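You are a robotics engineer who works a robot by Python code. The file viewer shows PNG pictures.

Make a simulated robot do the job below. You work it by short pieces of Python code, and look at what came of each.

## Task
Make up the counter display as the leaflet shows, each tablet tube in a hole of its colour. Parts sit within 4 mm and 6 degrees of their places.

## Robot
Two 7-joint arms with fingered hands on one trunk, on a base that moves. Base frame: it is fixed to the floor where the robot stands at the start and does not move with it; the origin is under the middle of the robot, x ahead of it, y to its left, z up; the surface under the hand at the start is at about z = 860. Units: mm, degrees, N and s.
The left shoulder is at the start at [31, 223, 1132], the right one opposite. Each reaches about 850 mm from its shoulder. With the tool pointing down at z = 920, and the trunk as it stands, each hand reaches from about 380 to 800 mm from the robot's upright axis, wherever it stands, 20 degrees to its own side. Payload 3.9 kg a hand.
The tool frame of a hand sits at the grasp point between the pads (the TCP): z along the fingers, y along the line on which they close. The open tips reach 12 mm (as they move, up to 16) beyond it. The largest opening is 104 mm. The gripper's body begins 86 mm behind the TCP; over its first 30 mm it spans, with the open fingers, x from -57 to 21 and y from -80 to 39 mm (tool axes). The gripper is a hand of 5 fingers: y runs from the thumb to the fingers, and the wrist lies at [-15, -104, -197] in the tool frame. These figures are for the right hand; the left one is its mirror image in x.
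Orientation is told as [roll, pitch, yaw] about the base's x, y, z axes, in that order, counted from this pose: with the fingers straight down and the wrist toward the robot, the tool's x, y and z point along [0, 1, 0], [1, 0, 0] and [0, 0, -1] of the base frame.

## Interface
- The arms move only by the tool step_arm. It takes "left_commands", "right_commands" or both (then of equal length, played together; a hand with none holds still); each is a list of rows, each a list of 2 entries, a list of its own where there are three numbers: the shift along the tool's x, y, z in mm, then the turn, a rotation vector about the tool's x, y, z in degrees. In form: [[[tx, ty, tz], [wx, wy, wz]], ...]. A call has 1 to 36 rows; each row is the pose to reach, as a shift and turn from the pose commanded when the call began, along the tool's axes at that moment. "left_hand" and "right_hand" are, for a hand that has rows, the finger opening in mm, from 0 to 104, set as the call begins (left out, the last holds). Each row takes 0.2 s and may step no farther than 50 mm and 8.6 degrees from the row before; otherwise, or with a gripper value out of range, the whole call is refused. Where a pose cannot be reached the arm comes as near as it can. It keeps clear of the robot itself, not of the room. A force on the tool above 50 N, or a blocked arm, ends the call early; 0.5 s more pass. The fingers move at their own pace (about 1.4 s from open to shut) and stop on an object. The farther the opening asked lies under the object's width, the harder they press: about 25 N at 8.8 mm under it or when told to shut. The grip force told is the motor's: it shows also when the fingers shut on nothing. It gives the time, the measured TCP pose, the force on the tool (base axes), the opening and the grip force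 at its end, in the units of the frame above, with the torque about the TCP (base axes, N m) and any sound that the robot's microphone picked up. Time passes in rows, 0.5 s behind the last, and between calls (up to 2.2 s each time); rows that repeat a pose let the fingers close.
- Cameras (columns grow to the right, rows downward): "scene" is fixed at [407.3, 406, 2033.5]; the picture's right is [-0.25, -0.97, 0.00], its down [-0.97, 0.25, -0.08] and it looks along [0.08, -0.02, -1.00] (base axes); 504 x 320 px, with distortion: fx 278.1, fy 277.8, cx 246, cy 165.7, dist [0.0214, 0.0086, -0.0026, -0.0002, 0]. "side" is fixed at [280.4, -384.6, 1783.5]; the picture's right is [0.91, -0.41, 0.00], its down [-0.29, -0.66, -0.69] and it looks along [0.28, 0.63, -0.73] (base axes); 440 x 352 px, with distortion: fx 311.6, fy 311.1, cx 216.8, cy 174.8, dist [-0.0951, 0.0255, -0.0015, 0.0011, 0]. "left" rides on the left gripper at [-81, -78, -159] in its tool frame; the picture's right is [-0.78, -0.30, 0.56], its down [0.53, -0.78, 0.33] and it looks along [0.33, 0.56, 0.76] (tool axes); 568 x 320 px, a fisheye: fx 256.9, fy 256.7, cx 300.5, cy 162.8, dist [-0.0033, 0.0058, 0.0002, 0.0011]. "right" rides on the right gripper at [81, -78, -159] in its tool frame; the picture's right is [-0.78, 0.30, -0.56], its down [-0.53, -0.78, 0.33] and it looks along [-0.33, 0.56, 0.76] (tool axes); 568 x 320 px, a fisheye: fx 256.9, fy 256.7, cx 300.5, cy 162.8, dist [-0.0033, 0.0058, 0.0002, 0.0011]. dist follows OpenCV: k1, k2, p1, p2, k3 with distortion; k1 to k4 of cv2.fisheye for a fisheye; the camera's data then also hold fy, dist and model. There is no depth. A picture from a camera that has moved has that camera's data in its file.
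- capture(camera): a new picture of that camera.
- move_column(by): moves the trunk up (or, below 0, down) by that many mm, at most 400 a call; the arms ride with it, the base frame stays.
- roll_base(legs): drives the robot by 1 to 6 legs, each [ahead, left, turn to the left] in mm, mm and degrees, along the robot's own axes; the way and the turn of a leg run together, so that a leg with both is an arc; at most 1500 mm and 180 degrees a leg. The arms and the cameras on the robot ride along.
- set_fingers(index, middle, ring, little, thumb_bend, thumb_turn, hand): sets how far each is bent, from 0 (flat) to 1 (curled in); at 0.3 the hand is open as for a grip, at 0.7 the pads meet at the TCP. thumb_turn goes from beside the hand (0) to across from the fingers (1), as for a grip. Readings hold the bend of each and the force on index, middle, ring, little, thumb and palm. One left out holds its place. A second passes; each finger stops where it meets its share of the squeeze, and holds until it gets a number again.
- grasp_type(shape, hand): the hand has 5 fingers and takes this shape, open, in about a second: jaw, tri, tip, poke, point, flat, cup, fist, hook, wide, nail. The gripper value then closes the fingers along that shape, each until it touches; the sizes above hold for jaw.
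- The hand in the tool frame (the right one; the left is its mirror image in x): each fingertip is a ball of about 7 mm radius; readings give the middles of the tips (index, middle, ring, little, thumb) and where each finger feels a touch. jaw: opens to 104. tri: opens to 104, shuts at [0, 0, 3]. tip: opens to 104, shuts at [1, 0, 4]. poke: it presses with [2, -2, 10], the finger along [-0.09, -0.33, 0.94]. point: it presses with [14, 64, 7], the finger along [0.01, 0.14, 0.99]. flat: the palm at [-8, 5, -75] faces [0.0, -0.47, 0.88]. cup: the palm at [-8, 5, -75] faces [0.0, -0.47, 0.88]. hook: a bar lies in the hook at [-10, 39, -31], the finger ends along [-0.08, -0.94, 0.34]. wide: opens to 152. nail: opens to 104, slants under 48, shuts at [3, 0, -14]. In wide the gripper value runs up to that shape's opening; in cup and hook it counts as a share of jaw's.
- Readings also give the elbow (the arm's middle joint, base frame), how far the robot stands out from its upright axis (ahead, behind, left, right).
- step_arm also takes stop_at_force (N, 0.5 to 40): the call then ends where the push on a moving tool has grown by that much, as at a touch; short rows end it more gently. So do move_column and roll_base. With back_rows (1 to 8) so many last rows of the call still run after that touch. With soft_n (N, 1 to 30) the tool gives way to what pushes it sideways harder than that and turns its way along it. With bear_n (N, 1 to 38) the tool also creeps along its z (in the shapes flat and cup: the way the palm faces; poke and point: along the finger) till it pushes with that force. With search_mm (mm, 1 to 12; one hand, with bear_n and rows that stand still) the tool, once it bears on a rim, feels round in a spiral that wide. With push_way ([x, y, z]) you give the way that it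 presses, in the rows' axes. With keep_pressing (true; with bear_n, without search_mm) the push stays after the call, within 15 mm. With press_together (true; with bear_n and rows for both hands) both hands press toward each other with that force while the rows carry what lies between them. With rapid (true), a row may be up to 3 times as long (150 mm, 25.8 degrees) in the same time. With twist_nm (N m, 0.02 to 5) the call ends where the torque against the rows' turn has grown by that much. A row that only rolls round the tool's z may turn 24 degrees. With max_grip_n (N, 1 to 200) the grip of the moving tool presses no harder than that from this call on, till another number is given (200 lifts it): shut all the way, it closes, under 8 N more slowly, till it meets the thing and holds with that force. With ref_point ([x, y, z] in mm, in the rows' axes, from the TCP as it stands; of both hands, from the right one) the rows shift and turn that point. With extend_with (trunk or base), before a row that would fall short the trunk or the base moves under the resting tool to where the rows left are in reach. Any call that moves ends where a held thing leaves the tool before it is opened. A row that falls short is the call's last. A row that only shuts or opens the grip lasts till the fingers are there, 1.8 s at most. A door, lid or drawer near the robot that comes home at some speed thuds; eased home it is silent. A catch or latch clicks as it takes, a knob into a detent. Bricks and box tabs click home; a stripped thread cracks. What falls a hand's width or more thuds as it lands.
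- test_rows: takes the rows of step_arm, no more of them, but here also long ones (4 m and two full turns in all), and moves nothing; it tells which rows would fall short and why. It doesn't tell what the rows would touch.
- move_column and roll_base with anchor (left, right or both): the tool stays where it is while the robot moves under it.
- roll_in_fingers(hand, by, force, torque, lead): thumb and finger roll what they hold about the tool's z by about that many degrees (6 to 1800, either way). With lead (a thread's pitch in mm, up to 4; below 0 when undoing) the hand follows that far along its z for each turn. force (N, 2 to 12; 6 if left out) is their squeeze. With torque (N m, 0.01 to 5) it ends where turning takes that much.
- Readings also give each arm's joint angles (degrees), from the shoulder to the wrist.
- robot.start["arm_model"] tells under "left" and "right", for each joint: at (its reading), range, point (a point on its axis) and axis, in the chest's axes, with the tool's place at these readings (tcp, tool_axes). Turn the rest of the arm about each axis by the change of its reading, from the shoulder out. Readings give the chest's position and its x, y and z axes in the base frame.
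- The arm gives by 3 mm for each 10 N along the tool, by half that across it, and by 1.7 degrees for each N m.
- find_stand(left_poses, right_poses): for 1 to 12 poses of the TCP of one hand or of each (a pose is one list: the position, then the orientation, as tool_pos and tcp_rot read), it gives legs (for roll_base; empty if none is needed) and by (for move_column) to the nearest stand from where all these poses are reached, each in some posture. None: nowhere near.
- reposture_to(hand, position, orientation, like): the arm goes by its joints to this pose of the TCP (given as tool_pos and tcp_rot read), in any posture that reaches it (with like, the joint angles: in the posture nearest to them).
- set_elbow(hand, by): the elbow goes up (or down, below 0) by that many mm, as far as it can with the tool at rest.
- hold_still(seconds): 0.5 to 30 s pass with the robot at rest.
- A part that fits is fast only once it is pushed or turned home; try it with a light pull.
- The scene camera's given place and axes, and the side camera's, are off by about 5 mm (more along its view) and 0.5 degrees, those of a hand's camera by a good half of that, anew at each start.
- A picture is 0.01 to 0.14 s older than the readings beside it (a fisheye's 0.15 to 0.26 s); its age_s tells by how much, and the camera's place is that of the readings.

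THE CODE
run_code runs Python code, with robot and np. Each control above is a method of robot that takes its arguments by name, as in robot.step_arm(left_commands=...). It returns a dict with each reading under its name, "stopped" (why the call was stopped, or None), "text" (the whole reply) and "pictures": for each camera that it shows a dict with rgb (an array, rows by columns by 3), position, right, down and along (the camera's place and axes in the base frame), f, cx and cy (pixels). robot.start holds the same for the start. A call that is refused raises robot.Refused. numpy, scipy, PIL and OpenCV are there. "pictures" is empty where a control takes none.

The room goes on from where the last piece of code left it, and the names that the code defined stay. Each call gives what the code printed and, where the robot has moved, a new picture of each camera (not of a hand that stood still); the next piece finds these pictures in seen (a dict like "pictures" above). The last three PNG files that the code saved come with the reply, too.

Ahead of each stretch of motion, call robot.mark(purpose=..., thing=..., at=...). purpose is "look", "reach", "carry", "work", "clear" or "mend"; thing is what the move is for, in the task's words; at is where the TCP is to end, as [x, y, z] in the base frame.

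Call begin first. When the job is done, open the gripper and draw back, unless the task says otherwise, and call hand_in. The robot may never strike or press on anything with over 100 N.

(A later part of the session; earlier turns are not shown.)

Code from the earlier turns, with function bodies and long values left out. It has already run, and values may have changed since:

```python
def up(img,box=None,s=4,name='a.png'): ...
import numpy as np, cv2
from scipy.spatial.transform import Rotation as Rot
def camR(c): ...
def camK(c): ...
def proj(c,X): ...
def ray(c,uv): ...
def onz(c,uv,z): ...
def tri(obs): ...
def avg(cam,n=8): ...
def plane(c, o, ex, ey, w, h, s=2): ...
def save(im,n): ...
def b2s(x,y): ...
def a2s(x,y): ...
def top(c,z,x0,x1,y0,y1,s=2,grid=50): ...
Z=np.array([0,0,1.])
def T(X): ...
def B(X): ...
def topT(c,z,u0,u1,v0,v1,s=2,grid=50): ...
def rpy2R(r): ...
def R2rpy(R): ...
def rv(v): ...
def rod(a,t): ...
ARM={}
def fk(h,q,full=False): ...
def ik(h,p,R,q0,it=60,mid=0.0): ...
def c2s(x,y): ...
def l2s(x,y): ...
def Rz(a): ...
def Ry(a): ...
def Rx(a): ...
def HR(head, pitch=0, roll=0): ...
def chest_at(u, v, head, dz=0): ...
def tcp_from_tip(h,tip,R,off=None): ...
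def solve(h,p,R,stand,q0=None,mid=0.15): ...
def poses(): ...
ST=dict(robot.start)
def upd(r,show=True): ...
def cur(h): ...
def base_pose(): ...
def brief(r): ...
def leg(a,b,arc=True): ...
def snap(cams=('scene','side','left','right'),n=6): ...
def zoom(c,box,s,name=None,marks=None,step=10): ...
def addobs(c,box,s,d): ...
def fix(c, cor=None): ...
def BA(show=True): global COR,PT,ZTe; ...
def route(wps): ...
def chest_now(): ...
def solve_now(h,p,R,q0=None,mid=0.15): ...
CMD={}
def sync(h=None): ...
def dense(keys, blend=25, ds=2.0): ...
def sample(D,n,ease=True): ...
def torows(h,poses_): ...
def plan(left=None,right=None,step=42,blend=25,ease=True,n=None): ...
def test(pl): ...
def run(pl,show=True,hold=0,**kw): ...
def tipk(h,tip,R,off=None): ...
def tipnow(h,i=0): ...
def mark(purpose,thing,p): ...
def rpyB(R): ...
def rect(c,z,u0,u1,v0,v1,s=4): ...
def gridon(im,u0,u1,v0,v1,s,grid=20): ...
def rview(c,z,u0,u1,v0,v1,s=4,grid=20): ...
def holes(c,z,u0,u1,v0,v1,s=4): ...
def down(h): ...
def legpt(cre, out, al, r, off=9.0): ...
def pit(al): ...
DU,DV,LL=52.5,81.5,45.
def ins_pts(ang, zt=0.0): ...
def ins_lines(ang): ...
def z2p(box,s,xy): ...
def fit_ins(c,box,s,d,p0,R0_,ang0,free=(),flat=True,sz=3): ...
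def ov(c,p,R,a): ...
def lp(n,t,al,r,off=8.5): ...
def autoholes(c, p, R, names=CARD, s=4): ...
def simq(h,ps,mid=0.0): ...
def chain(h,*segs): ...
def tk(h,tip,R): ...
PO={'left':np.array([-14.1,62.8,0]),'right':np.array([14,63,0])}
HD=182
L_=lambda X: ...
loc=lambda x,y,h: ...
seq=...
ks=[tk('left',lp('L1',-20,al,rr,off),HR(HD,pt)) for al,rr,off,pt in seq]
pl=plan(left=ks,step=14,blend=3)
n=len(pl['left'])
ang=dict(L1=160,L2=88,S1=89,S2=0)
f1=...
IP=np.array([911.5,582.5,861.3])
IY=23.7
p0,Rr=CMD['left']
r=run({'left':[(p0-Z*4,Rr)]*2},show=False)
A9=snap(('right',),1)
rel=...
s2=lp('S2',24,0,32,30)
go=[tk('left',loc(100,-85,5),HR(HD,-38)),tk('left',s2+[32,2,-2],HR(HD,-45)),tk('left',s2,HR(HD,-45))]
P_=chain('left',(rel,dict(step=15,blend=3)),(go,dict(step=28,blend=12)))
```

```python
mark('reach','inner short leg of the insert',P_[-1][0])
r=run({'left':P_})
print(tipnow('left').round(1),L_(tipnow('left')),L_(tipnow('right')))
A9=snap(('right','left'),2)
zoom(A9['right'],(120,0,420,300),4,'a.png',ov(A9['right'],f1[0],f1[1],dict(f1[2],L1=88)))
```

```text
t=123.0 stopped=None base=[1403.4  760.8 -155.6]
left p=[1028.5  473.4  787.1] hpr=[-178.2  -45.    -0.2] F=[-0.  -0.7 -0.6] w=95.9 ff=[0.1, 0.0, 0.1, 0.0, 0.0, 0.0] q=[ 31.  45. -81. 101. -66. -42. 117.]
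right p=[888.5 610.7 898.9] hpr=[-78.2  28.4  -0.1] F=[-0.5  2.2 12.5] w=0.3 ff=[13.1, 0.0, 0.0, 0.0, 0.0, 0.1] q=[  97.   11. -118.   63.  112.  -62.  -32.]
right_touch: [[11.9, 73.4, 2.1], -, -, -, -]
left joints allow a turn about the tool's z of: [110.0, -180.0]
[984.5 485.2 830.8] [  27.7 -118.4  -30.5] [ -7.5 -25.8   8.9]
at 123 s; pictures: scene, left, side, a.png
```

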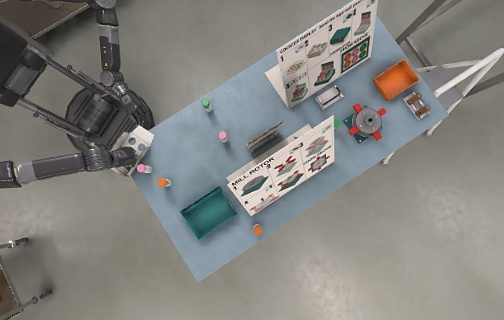

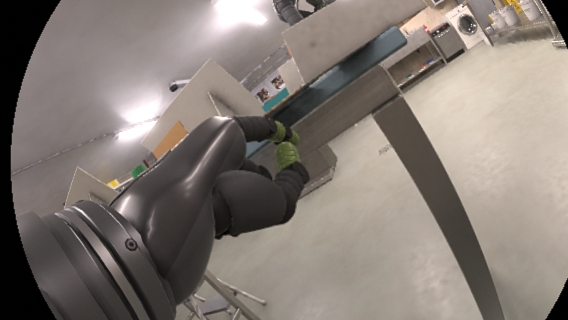

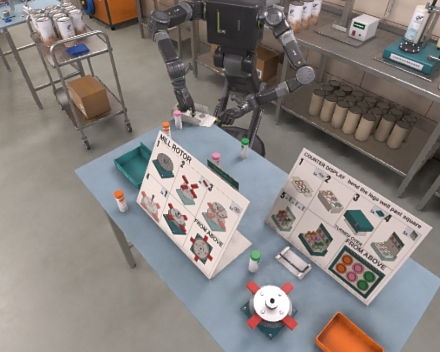

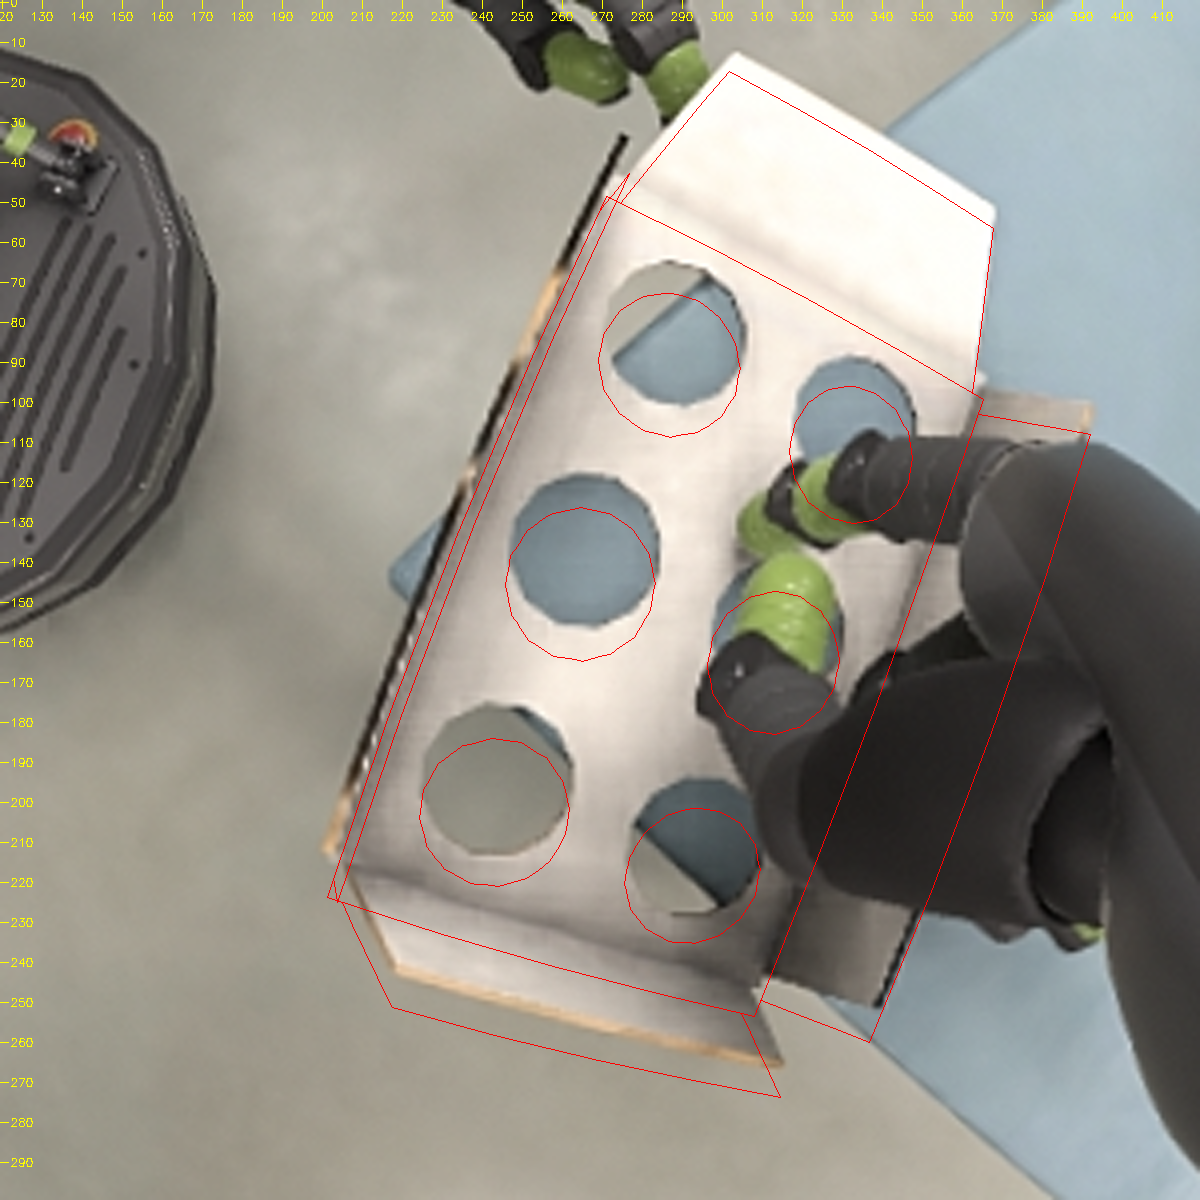

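```python
ang=dict(L1=88,L2=88,S1=89,S2=0)
f1=fit_ins(A9['right'],(120,0),4,dict(h00=(497,779),h10=(585,550),h20=(678,333),S2m=(997,209),S2p=(736,50),L1p=(332,852),L1m=(628,135),S1p=(397,965),S1m=(783,1060),L2p=(876,1005),L2m=(1088,402)),IP,Rz(IY),ang,('L1','L2','S1'))
IP=np.r_[f1[0][:2],861.3];IY=Rot.from_matrix(f1[1]).as_euler('ZYX',degrees=True)[0]
print('holder',L_(tipnow('right')),ST['right_fingertips'][0],'worker',L_(tipnow('left')),ST['left_fingertips'][0])
print(CMD['left'][0],cur('left')[0]);print(r['text'][-400:])
print([ (k,(IP+Rz(IY)@v).round()) for k,v in ins_pts(ang).items() if k.startswith('S2')])
cf=fix(A9['right']); print(onz(cf,[z2p((120,0),4,p) for p in [(890,133),(1035,22),(400,557)]],860))
zoom(A9['left'],(220,40,400,200),7,'a.png',ov(A9['left'],*f1)+[proj(fix(A9['left']),tipnow('left'))])
```

```text
right p [915.  575.7 862. ] ypr [23.6 -0.5  0. ] {'L1': 85.1, 'L2': 87.7, 'S1': 87.9, 'S2': 0.0} rms 0.39
holder [ -8.  -18.2   8.9] [14.8, 65.7, -2.9] worker [  27.4 -110.7  -30.5] [-13.2, 61.7, 0.0]
[1023.96831253  475.67738936  786.89369414] [1028.45451913  473.44830984  787.1       ]
.9, 63.3, 112.5, -61.6, -32.0]
right_elbow: [642.7, 1142.4, 1221.9]
left joints allow a turn about the tool's z of: [110.0, -180.0]
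trunk travel left (down, up): [-318.0, 73.0]
robot x, y, heading: [1078.2, 1177.2, -136.5]
stands out: [607.0, 357.0, 512.0, 350.0]
chest position: [1094.4, 1196.6, 1203.8]
chest axes: [[-0.725, -0.6885, -0.021], [0.6886, -0.7251, -0.0006], [-0.0148, -0.0149, 0.9998]]
[('S2p', array([1002.,  476.,  861.])), ('S2pb', array([993., 521., 861.])), ('S2m', array([929., 444., 861.])), ('S2mb', array([903., 481., 861.]))]
[[961.62131865 454.56013957 860.        ]
 [961.58679491 383.38458418 860.        ]
 [963.94975132 614.85085898 860.        ]]
at 123 s; pictures: a.png
```

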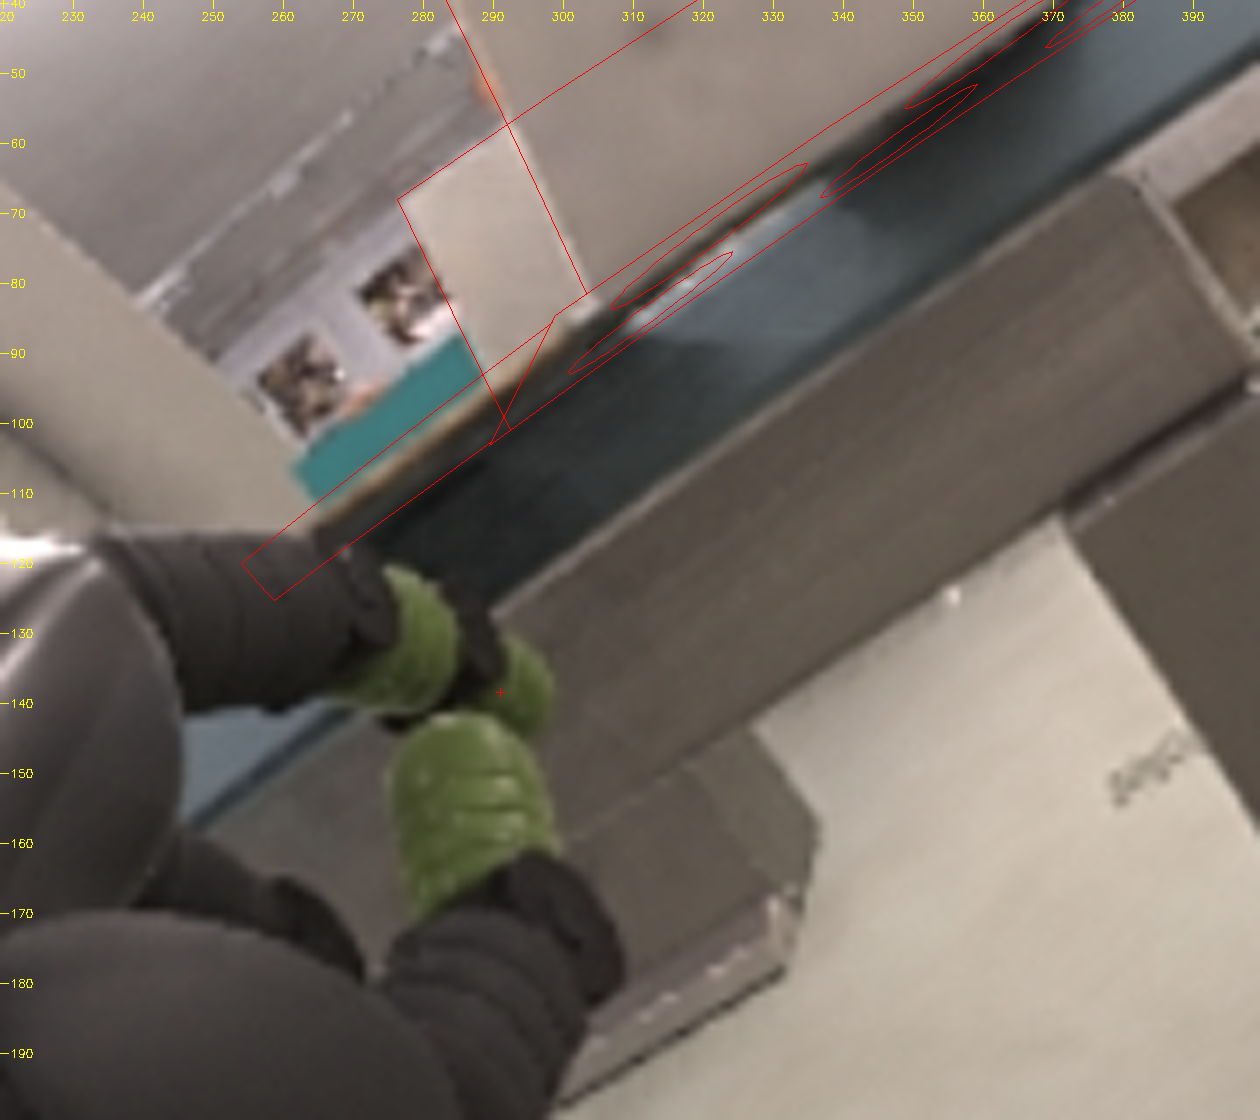

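```python
sync('left')
seq=[(25,0,29,18,182,-45),(25,15,28,12,182,-44),(23,45,26,9.5,182,-42),(18,70,25,9,180,-36),(13,95,26,9,171,-29),(9,118,28,9,162,-24),(6,140,30,8.5,156,-20),(5,157,32,8.5,154,-17),(5,168,32,8,154,-15)]
ks=[tk('left',lp('S2',t,al,rr,off),HR(hd,pt)) for t,al,rr,off,hd,pt in seq]
pl=plan(left=ks,step=17,blend=3);n=len(pl['left'])
p0,Rr=CMD['right']
pl['right']=[(p0+Z*1,Rr)]*n
test(pl);print([(k[0]+k[1]@PO['left']).round().tolist() for k in pl['left']]);print(simq('left',pl['left'],.1)[::3].round())
```

```text
19 rows: every row is in reach
left fingertips at the last pose, as now bent (base frame): [[713.0, 807.0, 876.0], [791.0, 774.0, 914.0], [794.0, 759.0, 919.0], [793.0, 747.0, 922.0], [750.0, 806.0, 894.0]]
right fingertips at the last pose, as now bent (base frame): [[683.0, 827.0, 863.0], [643.0, 845.0, 947.0], [631.0, 837.0, 954.0], [621.0, 829.0, 957.0], [676.0, 844.0, 902.0]]
[[983.0, 485.0, 836.0], [982.0, 484.0, 848.0], [981.0, 485.0, 863.0], [978.0, 488.0, 874.0], [974.0, 490.0, 878.0], [971.0, 493.0, 882.0], [968.0, 495.0, 883.0], [966.0, 497.0, 885.0], [964.0, 498.0, 887.0], [962.0, 500.0, 888.0], [959.0, 503.0, 889.0], [957.0, 506.0, 889.0], [955.0, 508.0, 890.0], [952.0, 512.0, 890.0], [949.0, 516.0, 888.0], [946.0, 520.0, 887.0], [942.0, 526.0, 883.0], [941.0, 529.0, 878.0], [940.0, 530.0, 876.0]]
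[[ 23.  44. -70. 101. -67. -36. 113.   0.   0.]
 [ 15.  43. -53. 111. -42. -30.  82.   0.   0.]
 [ 22.  45. -54. 114. -14. -32.  61.   0.   0.]
 [ 31.  48. -58. 113.   8. -29.  46.   0.   0.]
 [ 41.  49. -65. 109.  31. -27.  29.   0.   0.]
 [ 48.  47. -68. 104.  53. -29.   8.   0.   0.]
 [ 46.  42. -62. 102.  57. -39.   1.   0.   0.]]
at 123 s; pictures: scene, side
```

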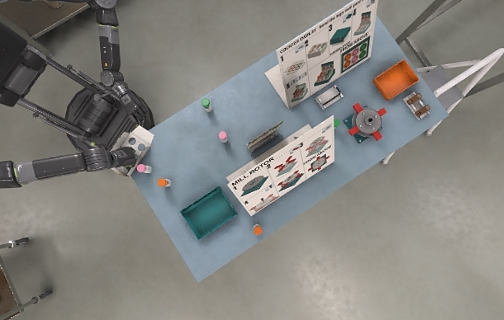

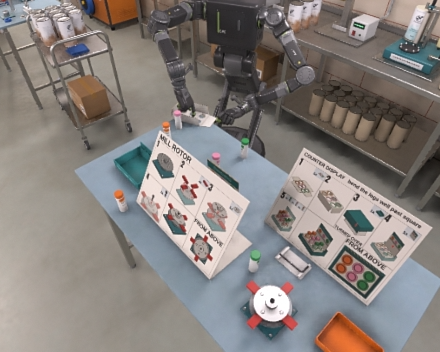

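```python
mark('work','inner short leg of the insert: bend it past square',pl['left'][-1][0])
r=run(pl,hold=1)
print(L_(tipnow('left')),L_(tipnow('right')),r['right_fingertips'][0])
A9=snap(('right','left'),2)
zoom(A9['right'],(120,0,420,300),4,'a.png',ov(A9['right'],f1[0],f1[1],dict(f1[2],S2=166)))
zoom(A9['left'],(220,20,420,200),6,'b.png')
```

```text
t=127.9 stopped=None base=[1403.3  760.8 -155.6]
left p=[985.4 493.1 860.7] hpr=[153.8 -15.2  -0.1] F=[-0.8 -0.5  0.2] w=0.0 ff=[1.1, 0.0, 0.0, 0.0, 0.0, 0.1] q=[  90.   40. -123.  101.   22.  -12.   68.]
right p=[887.7 612.1 898. ] hpr=[-78.3  29.   -0.1] F=[-1.1  3.8 11.6] w=0.3 ff=[12.1, 0.0, 0.0, 0.0, 0.0, 0.1] q=[  97.   11. -118.   63.  112.  -62.  -32.]
left_touch: [[-16.1, 65.4, 5.9], -, -, -, -]
right_touch: [[11.7, 68.1, 5.2], -, -, -, -]
left joints allow a turn about the tool's z of: [310.0, -160.0]
right joints allow a turn about the tool's z of: [140.0, -40.0]
[  3.5 -48.5  16.2] [ -7.8 -11.4   5.9] [14.1, 62.1, 0.8]
at 128 s; pictures: scene, left, side, a.png, b.png
```

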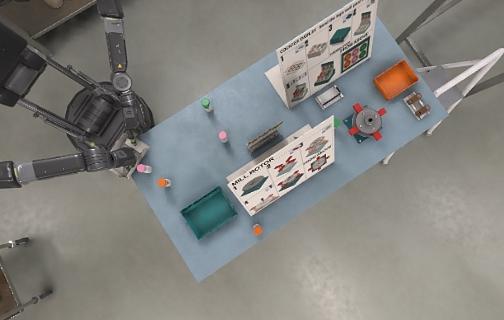

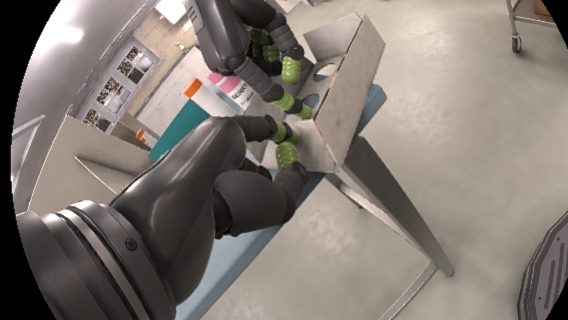

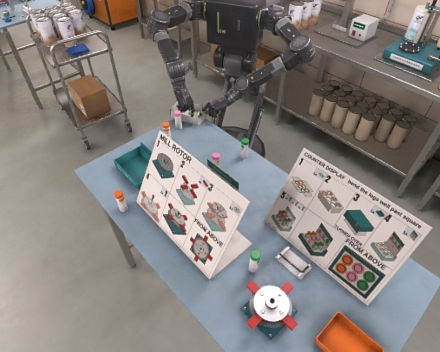

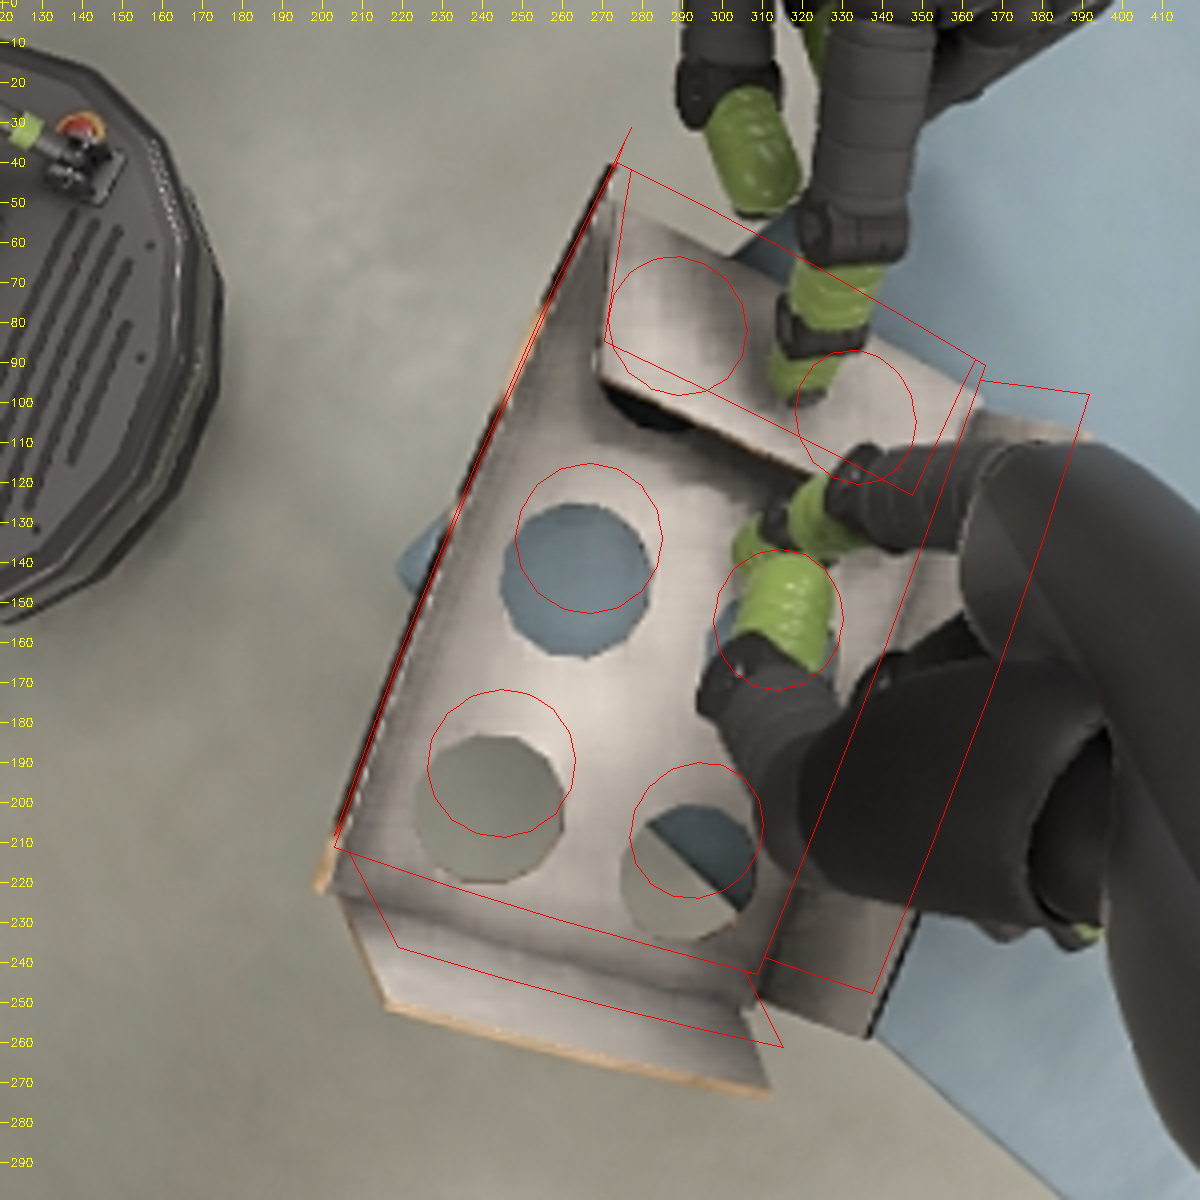

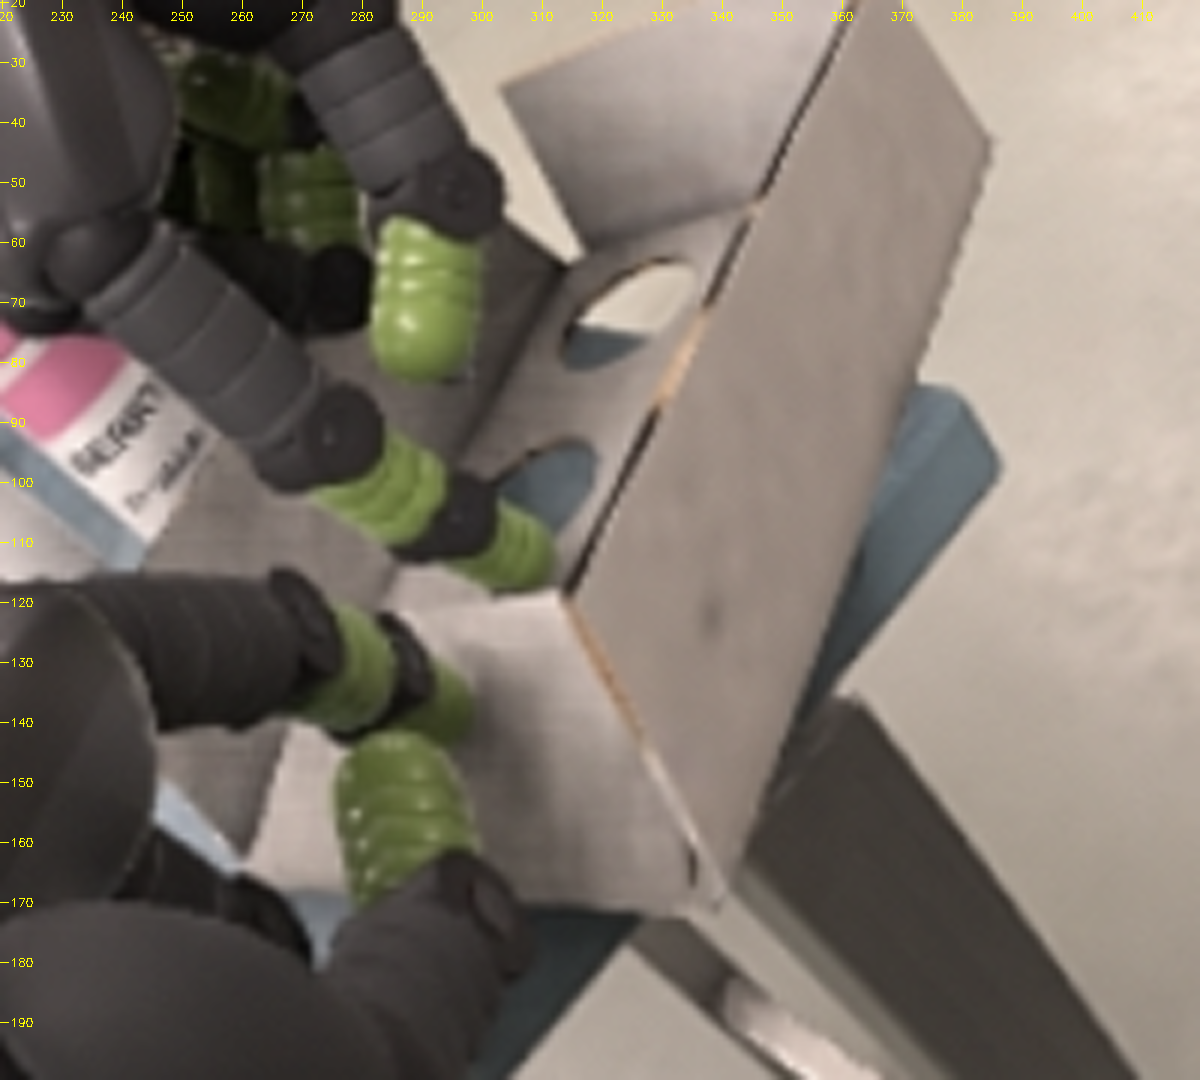

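```python
ang=dict(L1=86,L2=88,S1=89,S2=160)
f1=fit_ins(A9['right'],(120,0),4,dict(h00=(490,809),h10=(576,581),S2p=(600,375),L1p=(322,891),L1m=(614,166),S1p=(388,1003),S1m=(771,1092),L2p=(867,1036),cmm=(984,404)),IP,Rz(IY),ang,('L1','L2','S1','S2'))
IP=np.r_[f1[0][:2],861.3];IY=Rot.from_matrix(f1[1]).as_euler('ZYX',degrees=True)[0]
print('holder',L_(tipnow('right')),'worker',L_(tipnow('left')))
w=L_(tipnow('left'));d=np.array([w[1]+DV,w[2]]);print('angle from finger',180-np.degrees(np.arctan2(d[1],d[0])-np.arcsin(8.3/np.hypot(*d))))
zoom(A9['left'],(220,0,420,200),6,'b.png',ov(A9['left'],*f1))
```

```text
right p [910.3 584.2 863.3] ypr [23.6 -0.7 -0.2] {'L1': 84.5, 'L2': 85.5, 'S1': 87.4, 'S2': 160.4} rms 0.5
holder [ -6.8 -21.    5.9] worker [  4.4 -58.2  16.2]
angle from finger 162.19620896768686
at 128 s; pictures: b.png
```

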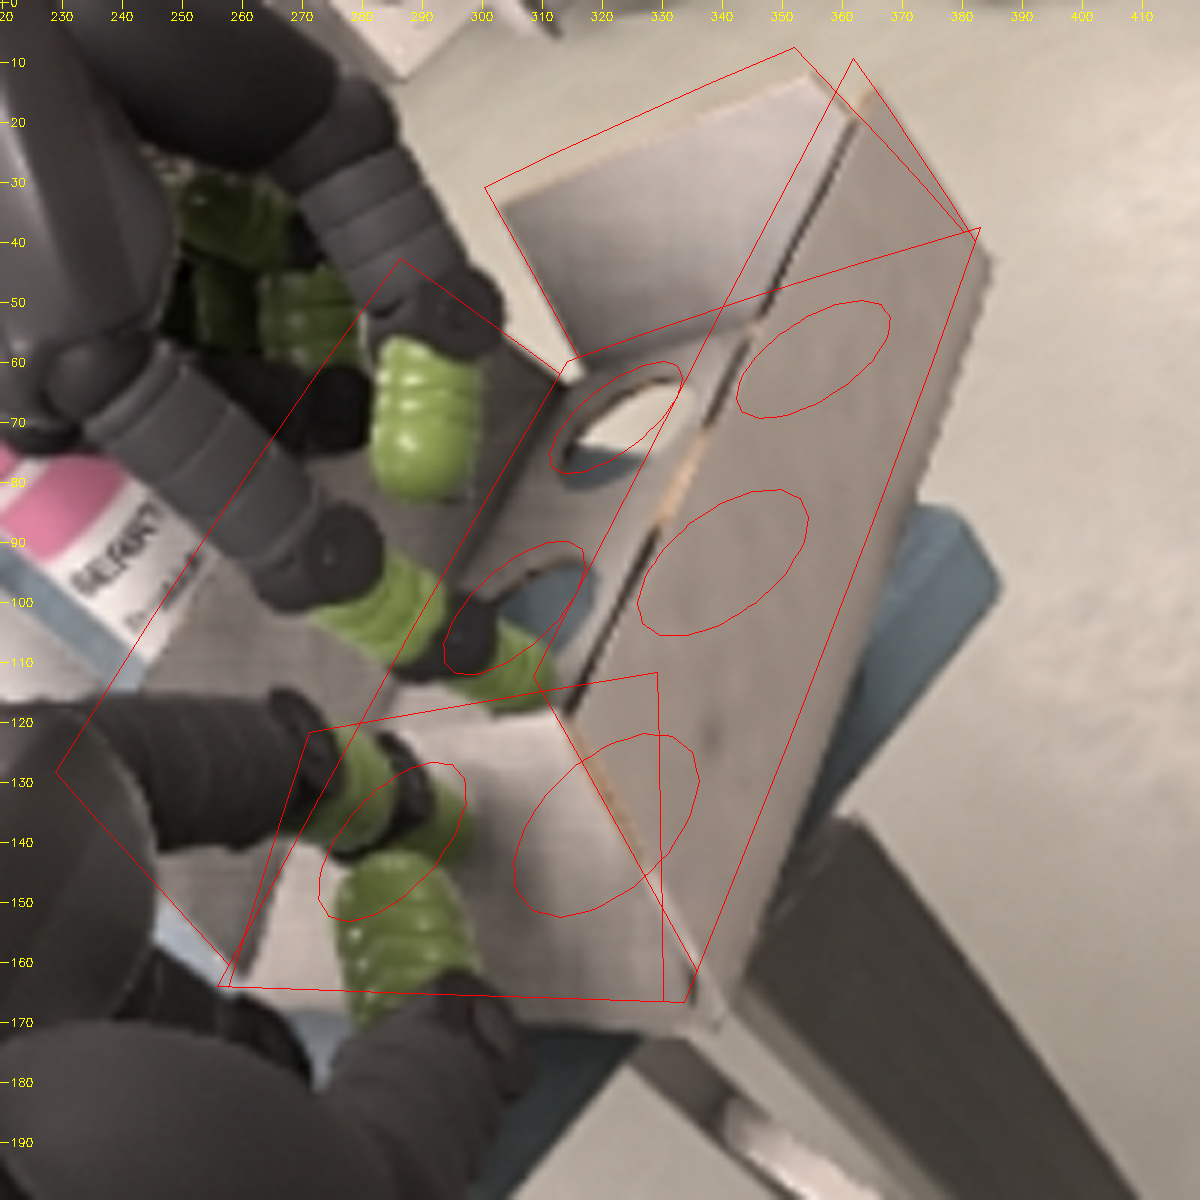

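```python
SB=(1215,350,180,70)
def chest_at(u,v,head,dz=70): return np.array([u,v,0])+Rz(head)@np.array([-24,2,1135+dz]), Rz(head)@Ry(1.2)
# tool axes in insert-local frame (columns x,y,z)
GA=np.array([[0,-1,0],[-1,0,0],[0,0,-1.]]).T; pA=np.array([54,0,28.])
yB=np.array([48.2,-104.4,0]);yB/=np.linalg.norm(yB);GB=np.array([np.cross(yB,Z),yB,Z]).T; pB=np.array([0,0,6.])
print(np.linalg.det(GA),np.linalg.det(GB))
RF=np.array([[-1,0,0],[0,1,0],[0,0,-1.]]).T; PF=np.array([521.5,429,907.])
R_pick=Rz(23.6-24.4)@GA
def cost(q,h):
    m=ARM[h];mg=np.minimum(q-m['rg'][:,0],m['rg'][:,1]-q);return min(mg.min(),-q[5]-15)
print('place',solve('right',PF+RF@pB,RF@GB,SB)[:4])
rng=np.random.default_rng(0);res=[]
for k in range(260):
    phi=rng.uniform(20,110);tilt=rng.uniform(-35,35);yaw=rng.uniform(-40,40)
    Xl=np.array([np.cos(np.radians(phi)),0,-np.sin(np.radians(phi))]);Zl=np.array([0,-1,0.]);Ri=Rz(yaw)@Rx(tilt)@np.array([Xl,np.cross(Zl,Xl),Zl]).T
    pi=np.array([rng.uniform(740,830),rng.uniform(300,420),rng.uniform(1080,1200)])
    a=solve('left',pi+Ri@pA,Ri@GA,SB);b=solve('right',pi+Ri@pB,Ri@GB,SB)
    if a[1]+a[2]+b[1]+b[2]>1: continue
    ra=np.degrees(Rot.from_matrix(Ri@GA@R_pick.T).magnitude());rb=np.degrees(Rot.from_matrix(Ri@GB@(RF@GB).T).magnitude())
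    res.append((round(min(cost(a[0],'left'),cost(b[0],'right')),1),round(phi),round(tilt),round(yaw),pi.round().tolist(),round(ra),round(rb),a[0].round().tolist(),b[0].round().tolist()))
res.sort(key=lambda x:-x[0])
for x in res[:14]: print(x)
```

```text
1.0 0.9999999999999998
place (array([ 76.1360669 ,  -0.24397857, -34.95125758,  13.52680917,  66.3659172 , -63.91689396, -65.3882601 ]), np.float64(13.103879532916737), np.float64(3.8894718101989674), np.float64(11.526809165482394))
(np.float64(36.4), 69, -9, 8, [742.0, 320.0, 1145.0], 98, 132, [17.0, 13.0, -3.0, 104.0, 118.0, -54.0, -50.0], [49.0, 28.0, -37.0, 107.0, 83.0, -55.0, 112.0])
(np.float64(33.4), 53, -6, 3, [750.0, 349.0, 1080.0], 95, 143, [9.0, 10.0, -7.0, 103.0, 117.0, -50.0, -43.0], [45.0, 33.0, -38.0, 108.0, 84.0, -61.0, 122.0])
(np.float64(31.1), 78, -11, 5, [742.0, 368.0, 1183.0], 103, 130, [27.0, 12.0, -10.0, 99.0, 118.0, -56.0, -54.0], [47.0, 35.0, -32.0, 113.0, 82.0, -50.0, 111.0])
(np.float64(30.4), 109, -32, 27, [755.0, 362.0, 1195.0], 97, 126, [41.0, 35.0, -23.0, 113.0, 106.0, -45.0, -51.0], [32.0, 14.0, -17.0, 99.0, 115.0, -50.0, 52.0])
(np.float64(29.4), 105, -3, 21, [785.0, 364.0, 1174.0], 115, 104, [19.0, 6.0, -5.0, 104.0, 122.0, -60.0, -89.0], [41.0, 34.0, -29.0, 112.0, 98.0, -47.0, 66.0])
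(np.float64(29.4), 105, -26, 29, [745.0, 346.0, 1132.0], 95, 122, [25.0, 29.0, -16.0, 111.0, 109.0, -44.0, -67.0], [32.0, 13.0, -19.0, 90.0, 115.0, -57.0, 44.0])
(np.float64(28.8), 97, -33, 18, [756.0, 404.0, 1145.0], 94, 132, [37.0, 29.0, -28.0, 110.0, 104.0, -44.0, -50.0], [24.0, 20.0, -14.0, 103.0, 114.0, -49.0, 58.0])
(np.float64(27.8), 73, -21, 9, [741.0, 313.0, 1099.0], 91, 136, [18.0, 21.0, -6.0, 102.0, 117.0, -57.0, -53.0], [36.0, 25.0, -35.0, 104.0, 89.0, -43.0, 94.0])
(np.float64(27.7), 107, -30, 23, [783.0, 316.0, 1124.0], 100, 126, [24.0, 33.0, -10.0, 111.0, 116.0, -57.0, -69.0], [22.0, 11.0, -23.0, 102.0, 110.0, -43.0, 43.0])
(np.float64(27.0), 98, 1, 19, [764.0, 326.0, 1182.0], 114, 105, [19.0, 4.0, 0.0, 100.0, 125.0, -63.0, -85.0], [52.0, 30.0, -36.0, 108.0, 89.0, -51.0, 81.0])
(np.float64(26.8), 52, 5, 2, [772.0, 376.0, 1161.0], 105, 140, [9.0, 4.0, -11.0, 111.0, 117.0, -42.0, -38.0], [63.0, 40.0, -41.0, 114.0, 88.0, -73.0, 136.0])
(np.float64(26.4), 70, -8, 10, [793.0, 341.0, 1116.0], 98, 130, [6.0, 12.0, -5.0, 112.0, 119.0, -51.0, -57.0], [41.0, 36.0, -36.0, 118.0, 82.0, -52.0, 111.0])
(np.float64(25.7), 88, -4, 7, [751.0, 387.0, 1114.0], 112, 120, [22.0, 3.0, -8.0, 86.0, 125.0, -68.0, -82.0], [37.0, 39.0, -31.0, 113.0, 84.0, -44.0, 90.0])
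(np.float64(25.0), 81, -13, 17, [781.0, 361.0, 1175.0], 96, 124, [15.0, 18.0, -11.0, 118.0, 110.0, -40.0, -52.0], [44.0, 35.0, -31.0, 112.0, 98.0, -51.0, 94.0])
at 128 s; pictures: none, as the robot has not moved
```

```python
p0,Rr=CMD['left'];dY=Rz(IY)@np.array([0,1,0.])
press=[(p0-Z*3+dY*2,Rr)]*3
CM=CMD['left'];CMD['left']=press[-1]
rel=[tk('left',lp('S2',t,al,rr,off),HR(hd,pt)) for t,al,rr,off,hd,pt in [(4,148,30,9,154,-15),(4,122,32,9,155,-15),(4,95,34,10,157,-14),(6,76,42,14,160,-12)]]
go=[tk('left',loc(25,-112,75),HR(170,-6)),tk('left',loc(70,-95,115),HR(185,0))]
Lp=press+chain('left',(rel,dict(step=15,blend=3)),(go,dict(step=36,blend=15)));CMD['left']=CM
p0,Rr=CMD['right']
Rgo=plan(right=[(p0+Z*75,Rr),(p0+[10,130,170],HR(262,12))],step=45,blend=30)['right']
Rp=[CMD['right']]*10+[(p0+Z*6,Rr)];CM=CMD['right'];CMD['right']=Rp[-1]
Rp+=plan(right=[(p0+Z*80,Rr),(p0+[10,130,170],HR(262,12))],step=45,blend=30)['right'];CMD['right']=CM
n=max(len(Lp),len(Rp));Lp+=[Lp[-1]]*(n-len(Lp));Rp+=[Rp[-1]]*(n-len(Rp))
pl={'left':Lp,'right':Rp};test(pl)
```

```text
19 rows: every row is in reach
left fingertips at the last pose, as now bent (base frame): [[783.0, 826.0, 977.0], [856.0, 833.0, 1034.0], [864.0, 821.0, 1040.0], [869.0, 810.0, 1044.0], [810.0, 843.0, 1004.0]]
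right fingertips at the last pose, as now bent (base frame): [[634.0, 935.0, 1052.0], [598.0, 989.0, 1121.0], [583.0, 988.0, 1127.0], [572.0, 985.0, 1131.0], [631.0, 964.0, 1084.0]]
at 129 s; pictures: scene, side
```

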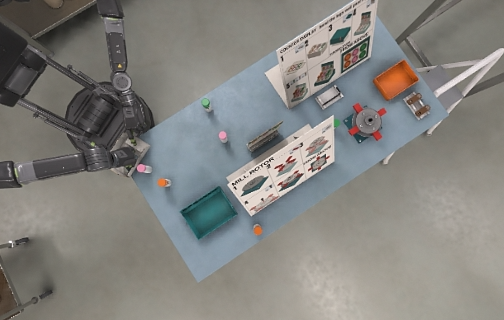

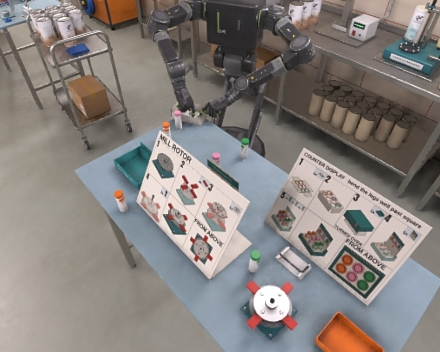

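```python
mark('work','inner short leg of the insert: bend it past square',Lp[2][0])
r=run({h:v[:3] for h,v in pl.items()},show=False);print(L_(tipnow('left')))
mark('clear','insert',Lp[-1][0])
r=run({h:v[3:] for h,v in pl.items()})
A10=snap(('right','left','scene','side'),3)
ang=dict(L1=86,L2=87,S1=88,S2=88)
zoom(A10['right'],(170,0,390,180),6,'a.png',ov(A10['right'],IP,Rz(IY),ang))
zoom(A10['left'],(230,20,450,220),6,'b.png')
```

```text
[  2.7 -58.2  14.6]
t=133.8 stopped=None base=[1403.4  760.8 -155.6]
left p=[1072.3  516.6  976.7] hpr=[-175.     0.     0.1] F=[ 0.5 -0.3  0.1] w=0.0 ff=[0.0, 0.1, 0.0, 0.0, 0.0, 0.1] q=[ 112.   39. -119.  130.   52.  -59.   85.]
right p=[ 896.5  742.6 1062.2] hpr=[-98.2  11.7   0.1] F=[0.2 0.2 0.6] w=95.9 ff=[0.0, 0.0, 0.1, 0.1, 0.0, 0.0] q=[ 121.   48. -118.   99.  114.  -58.  -14.]
left joints allow a turn about the tool's z of: [30.0, -130.0]
right joints allow a turn about the tool's z of: [190.0, -130.0]
at 134 s; pictures: scene, right, left, side, a.png, b.png
```

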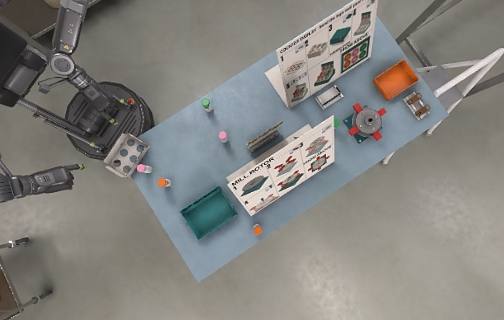

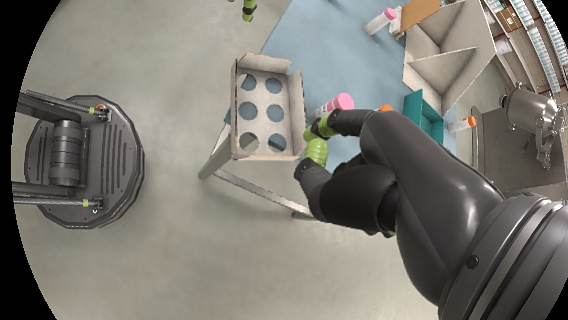

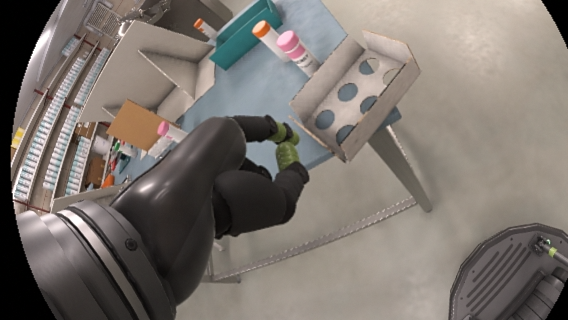

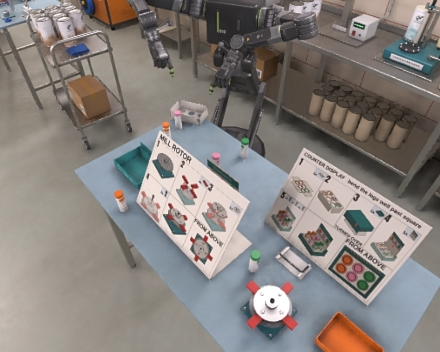

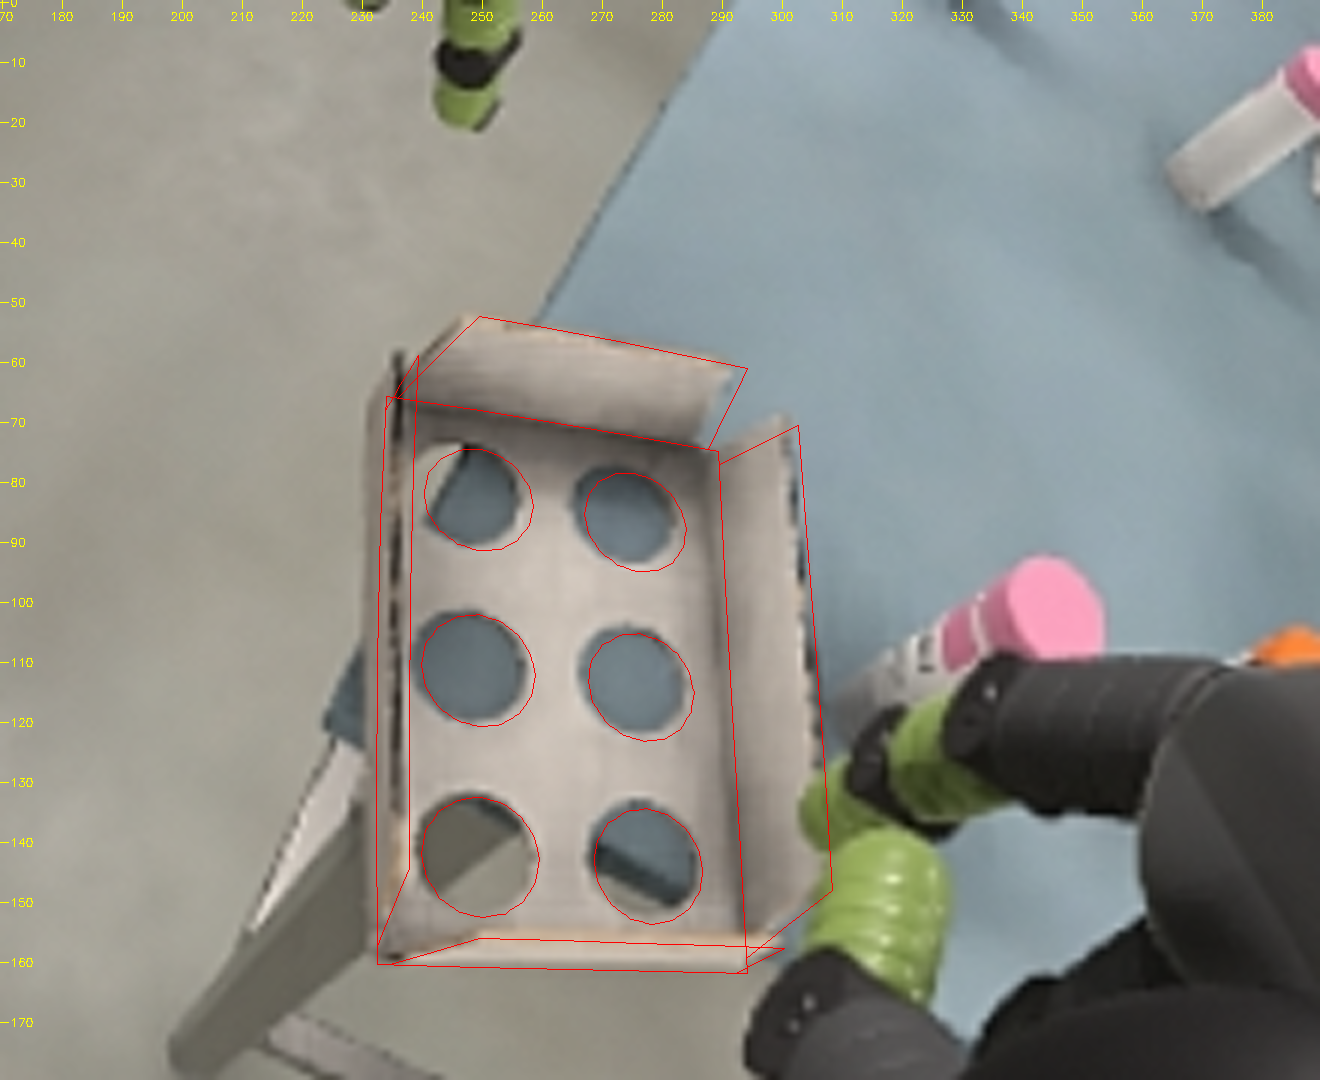

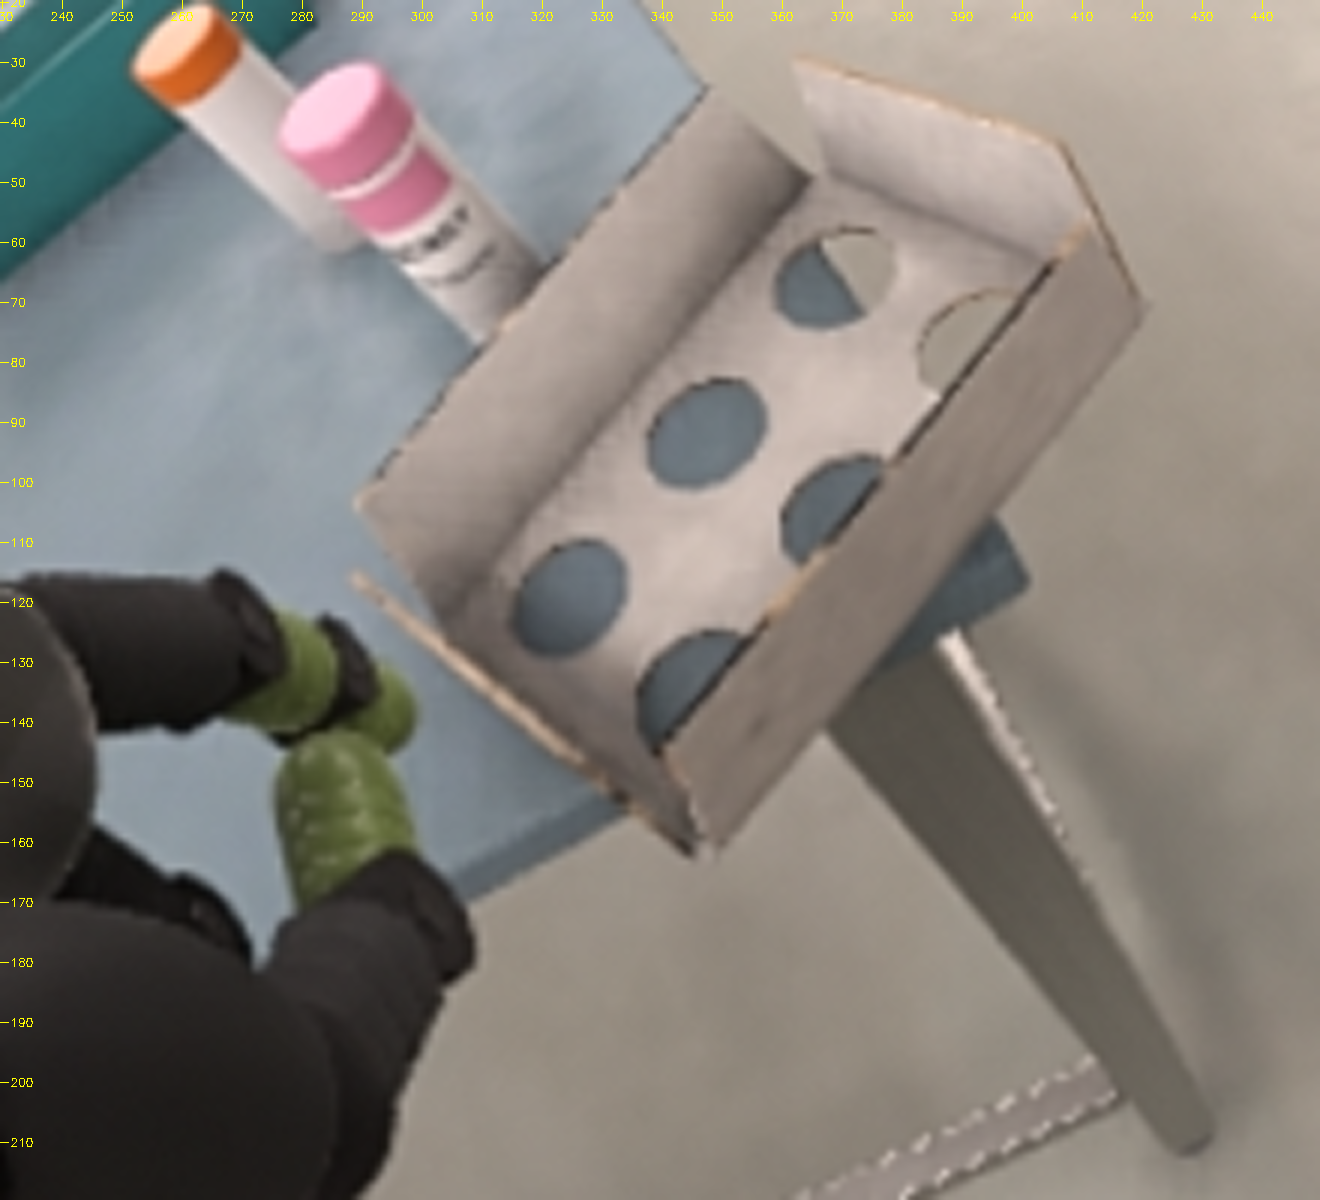

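```python
ang=dict(L1=86,L2=87,S1=88,S2=88)
f1=fit_ins(A10['right'],(170,0),6,dict(h00=(471,850),h10=(468,667),h20=(467,495),h01=(641,857),h11=(632,681),h21=(623,514),S2p=(467,317),S2m=(734,366),L1m=(400,353),L2m=(783,417),S1p=(468,936),S1m=(772,944)),IP,Rz(IY),ang,('L1','L2','S1','S2'))
f2=fit_ins(A10['left'],(230,20),6,dict(h01=(836,278),h11=(706,433),h21=(570,598),L2m=(356,502),L2p=(706,89),S1m=(796,62),S1p=(1059,141),S2m=(352,577),L1m=(662,754),L1p=(1086,221)),IP,Rz(IY),ang,('L1','L2','S1','S2'))
IP=np.r_[(f1[0][:2]+f2[0][:2])/2,861.3];IY=(Rot.from_matrix(f1[1]).as_euler('ZYX',degrees=True)[0]+Rot.from_matrix(f2[1]).as_euler('ZYX',degrees=True)[0])/2
mark('reach','insert: pinch its long leg',IP+Rz(IY)@[55,0,28])
r=upd(robot.grasp_type(shape='tri',hand='left'),False)
r=upd(robot.grasp_type(shape='tip',hand='right'))
print(r['left_fingertips'],r['right_fingertips'],r['left_bend'],r['right_bend'])
```

```text
right p [913.2 583.1 859.2] ypr [24.1  0.3 -0.1] {'L1': 84.6, 'L2': 88.1, 'S1': 86.7, 'S2': 89.9} rms 0.16
left p [913.4 581.9 860.3] ypr [24.3 -0.5  0.5] {'L1': 83.1, 'L2': 85.5, 'S1': 87.0, 'S2': 90.6} rms 0.39
t=135.6 stopped=None base=[1403.4  760.8 -155.6]
left p=[1072.7  516.6  976.7] hpr=[-175.     0.     0.1] F=[-0.1  0.4 -0.4] w=100.9 ff=[0.0, 0.1, 0.1, 0.0, 0.1, 0.0] q=[ 112.   39. -119.  130.   52.  -59.   85.]
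right p=[ 896.8  742.8 1062.9] hpr=[-98.2  11.7   0. ] F=[0.7 1.2 0. ] w=99.8 ff=[0.0, 0.1, 0.0, 0.1, 0.0, 0.0] q=[ 121.   48. -118.  100.  114.  -58.  -13.]

[[-9.0, 58.7, 2.3], [8.5, 59.1, 3.7], [25.1, -6.9, -54.9], [36.1, -9.3, -62.3], [-0.2, -59.2, 2.5]] [[0.4, 59.5, 1.0], [-9.6, -4.4, -48.0], [-25.4, -8.4, -57.0], [-35.8, -9.2, -64.4], [0.7, -56.4, 3.7]] [0.31, 0.3, 0.95, 0.97, 0.3, 0.97] [0.3, 0.94, 0.96, 0.98, 0.32, 0.97]
at 136 s; pictures: scene, right, left, side
```

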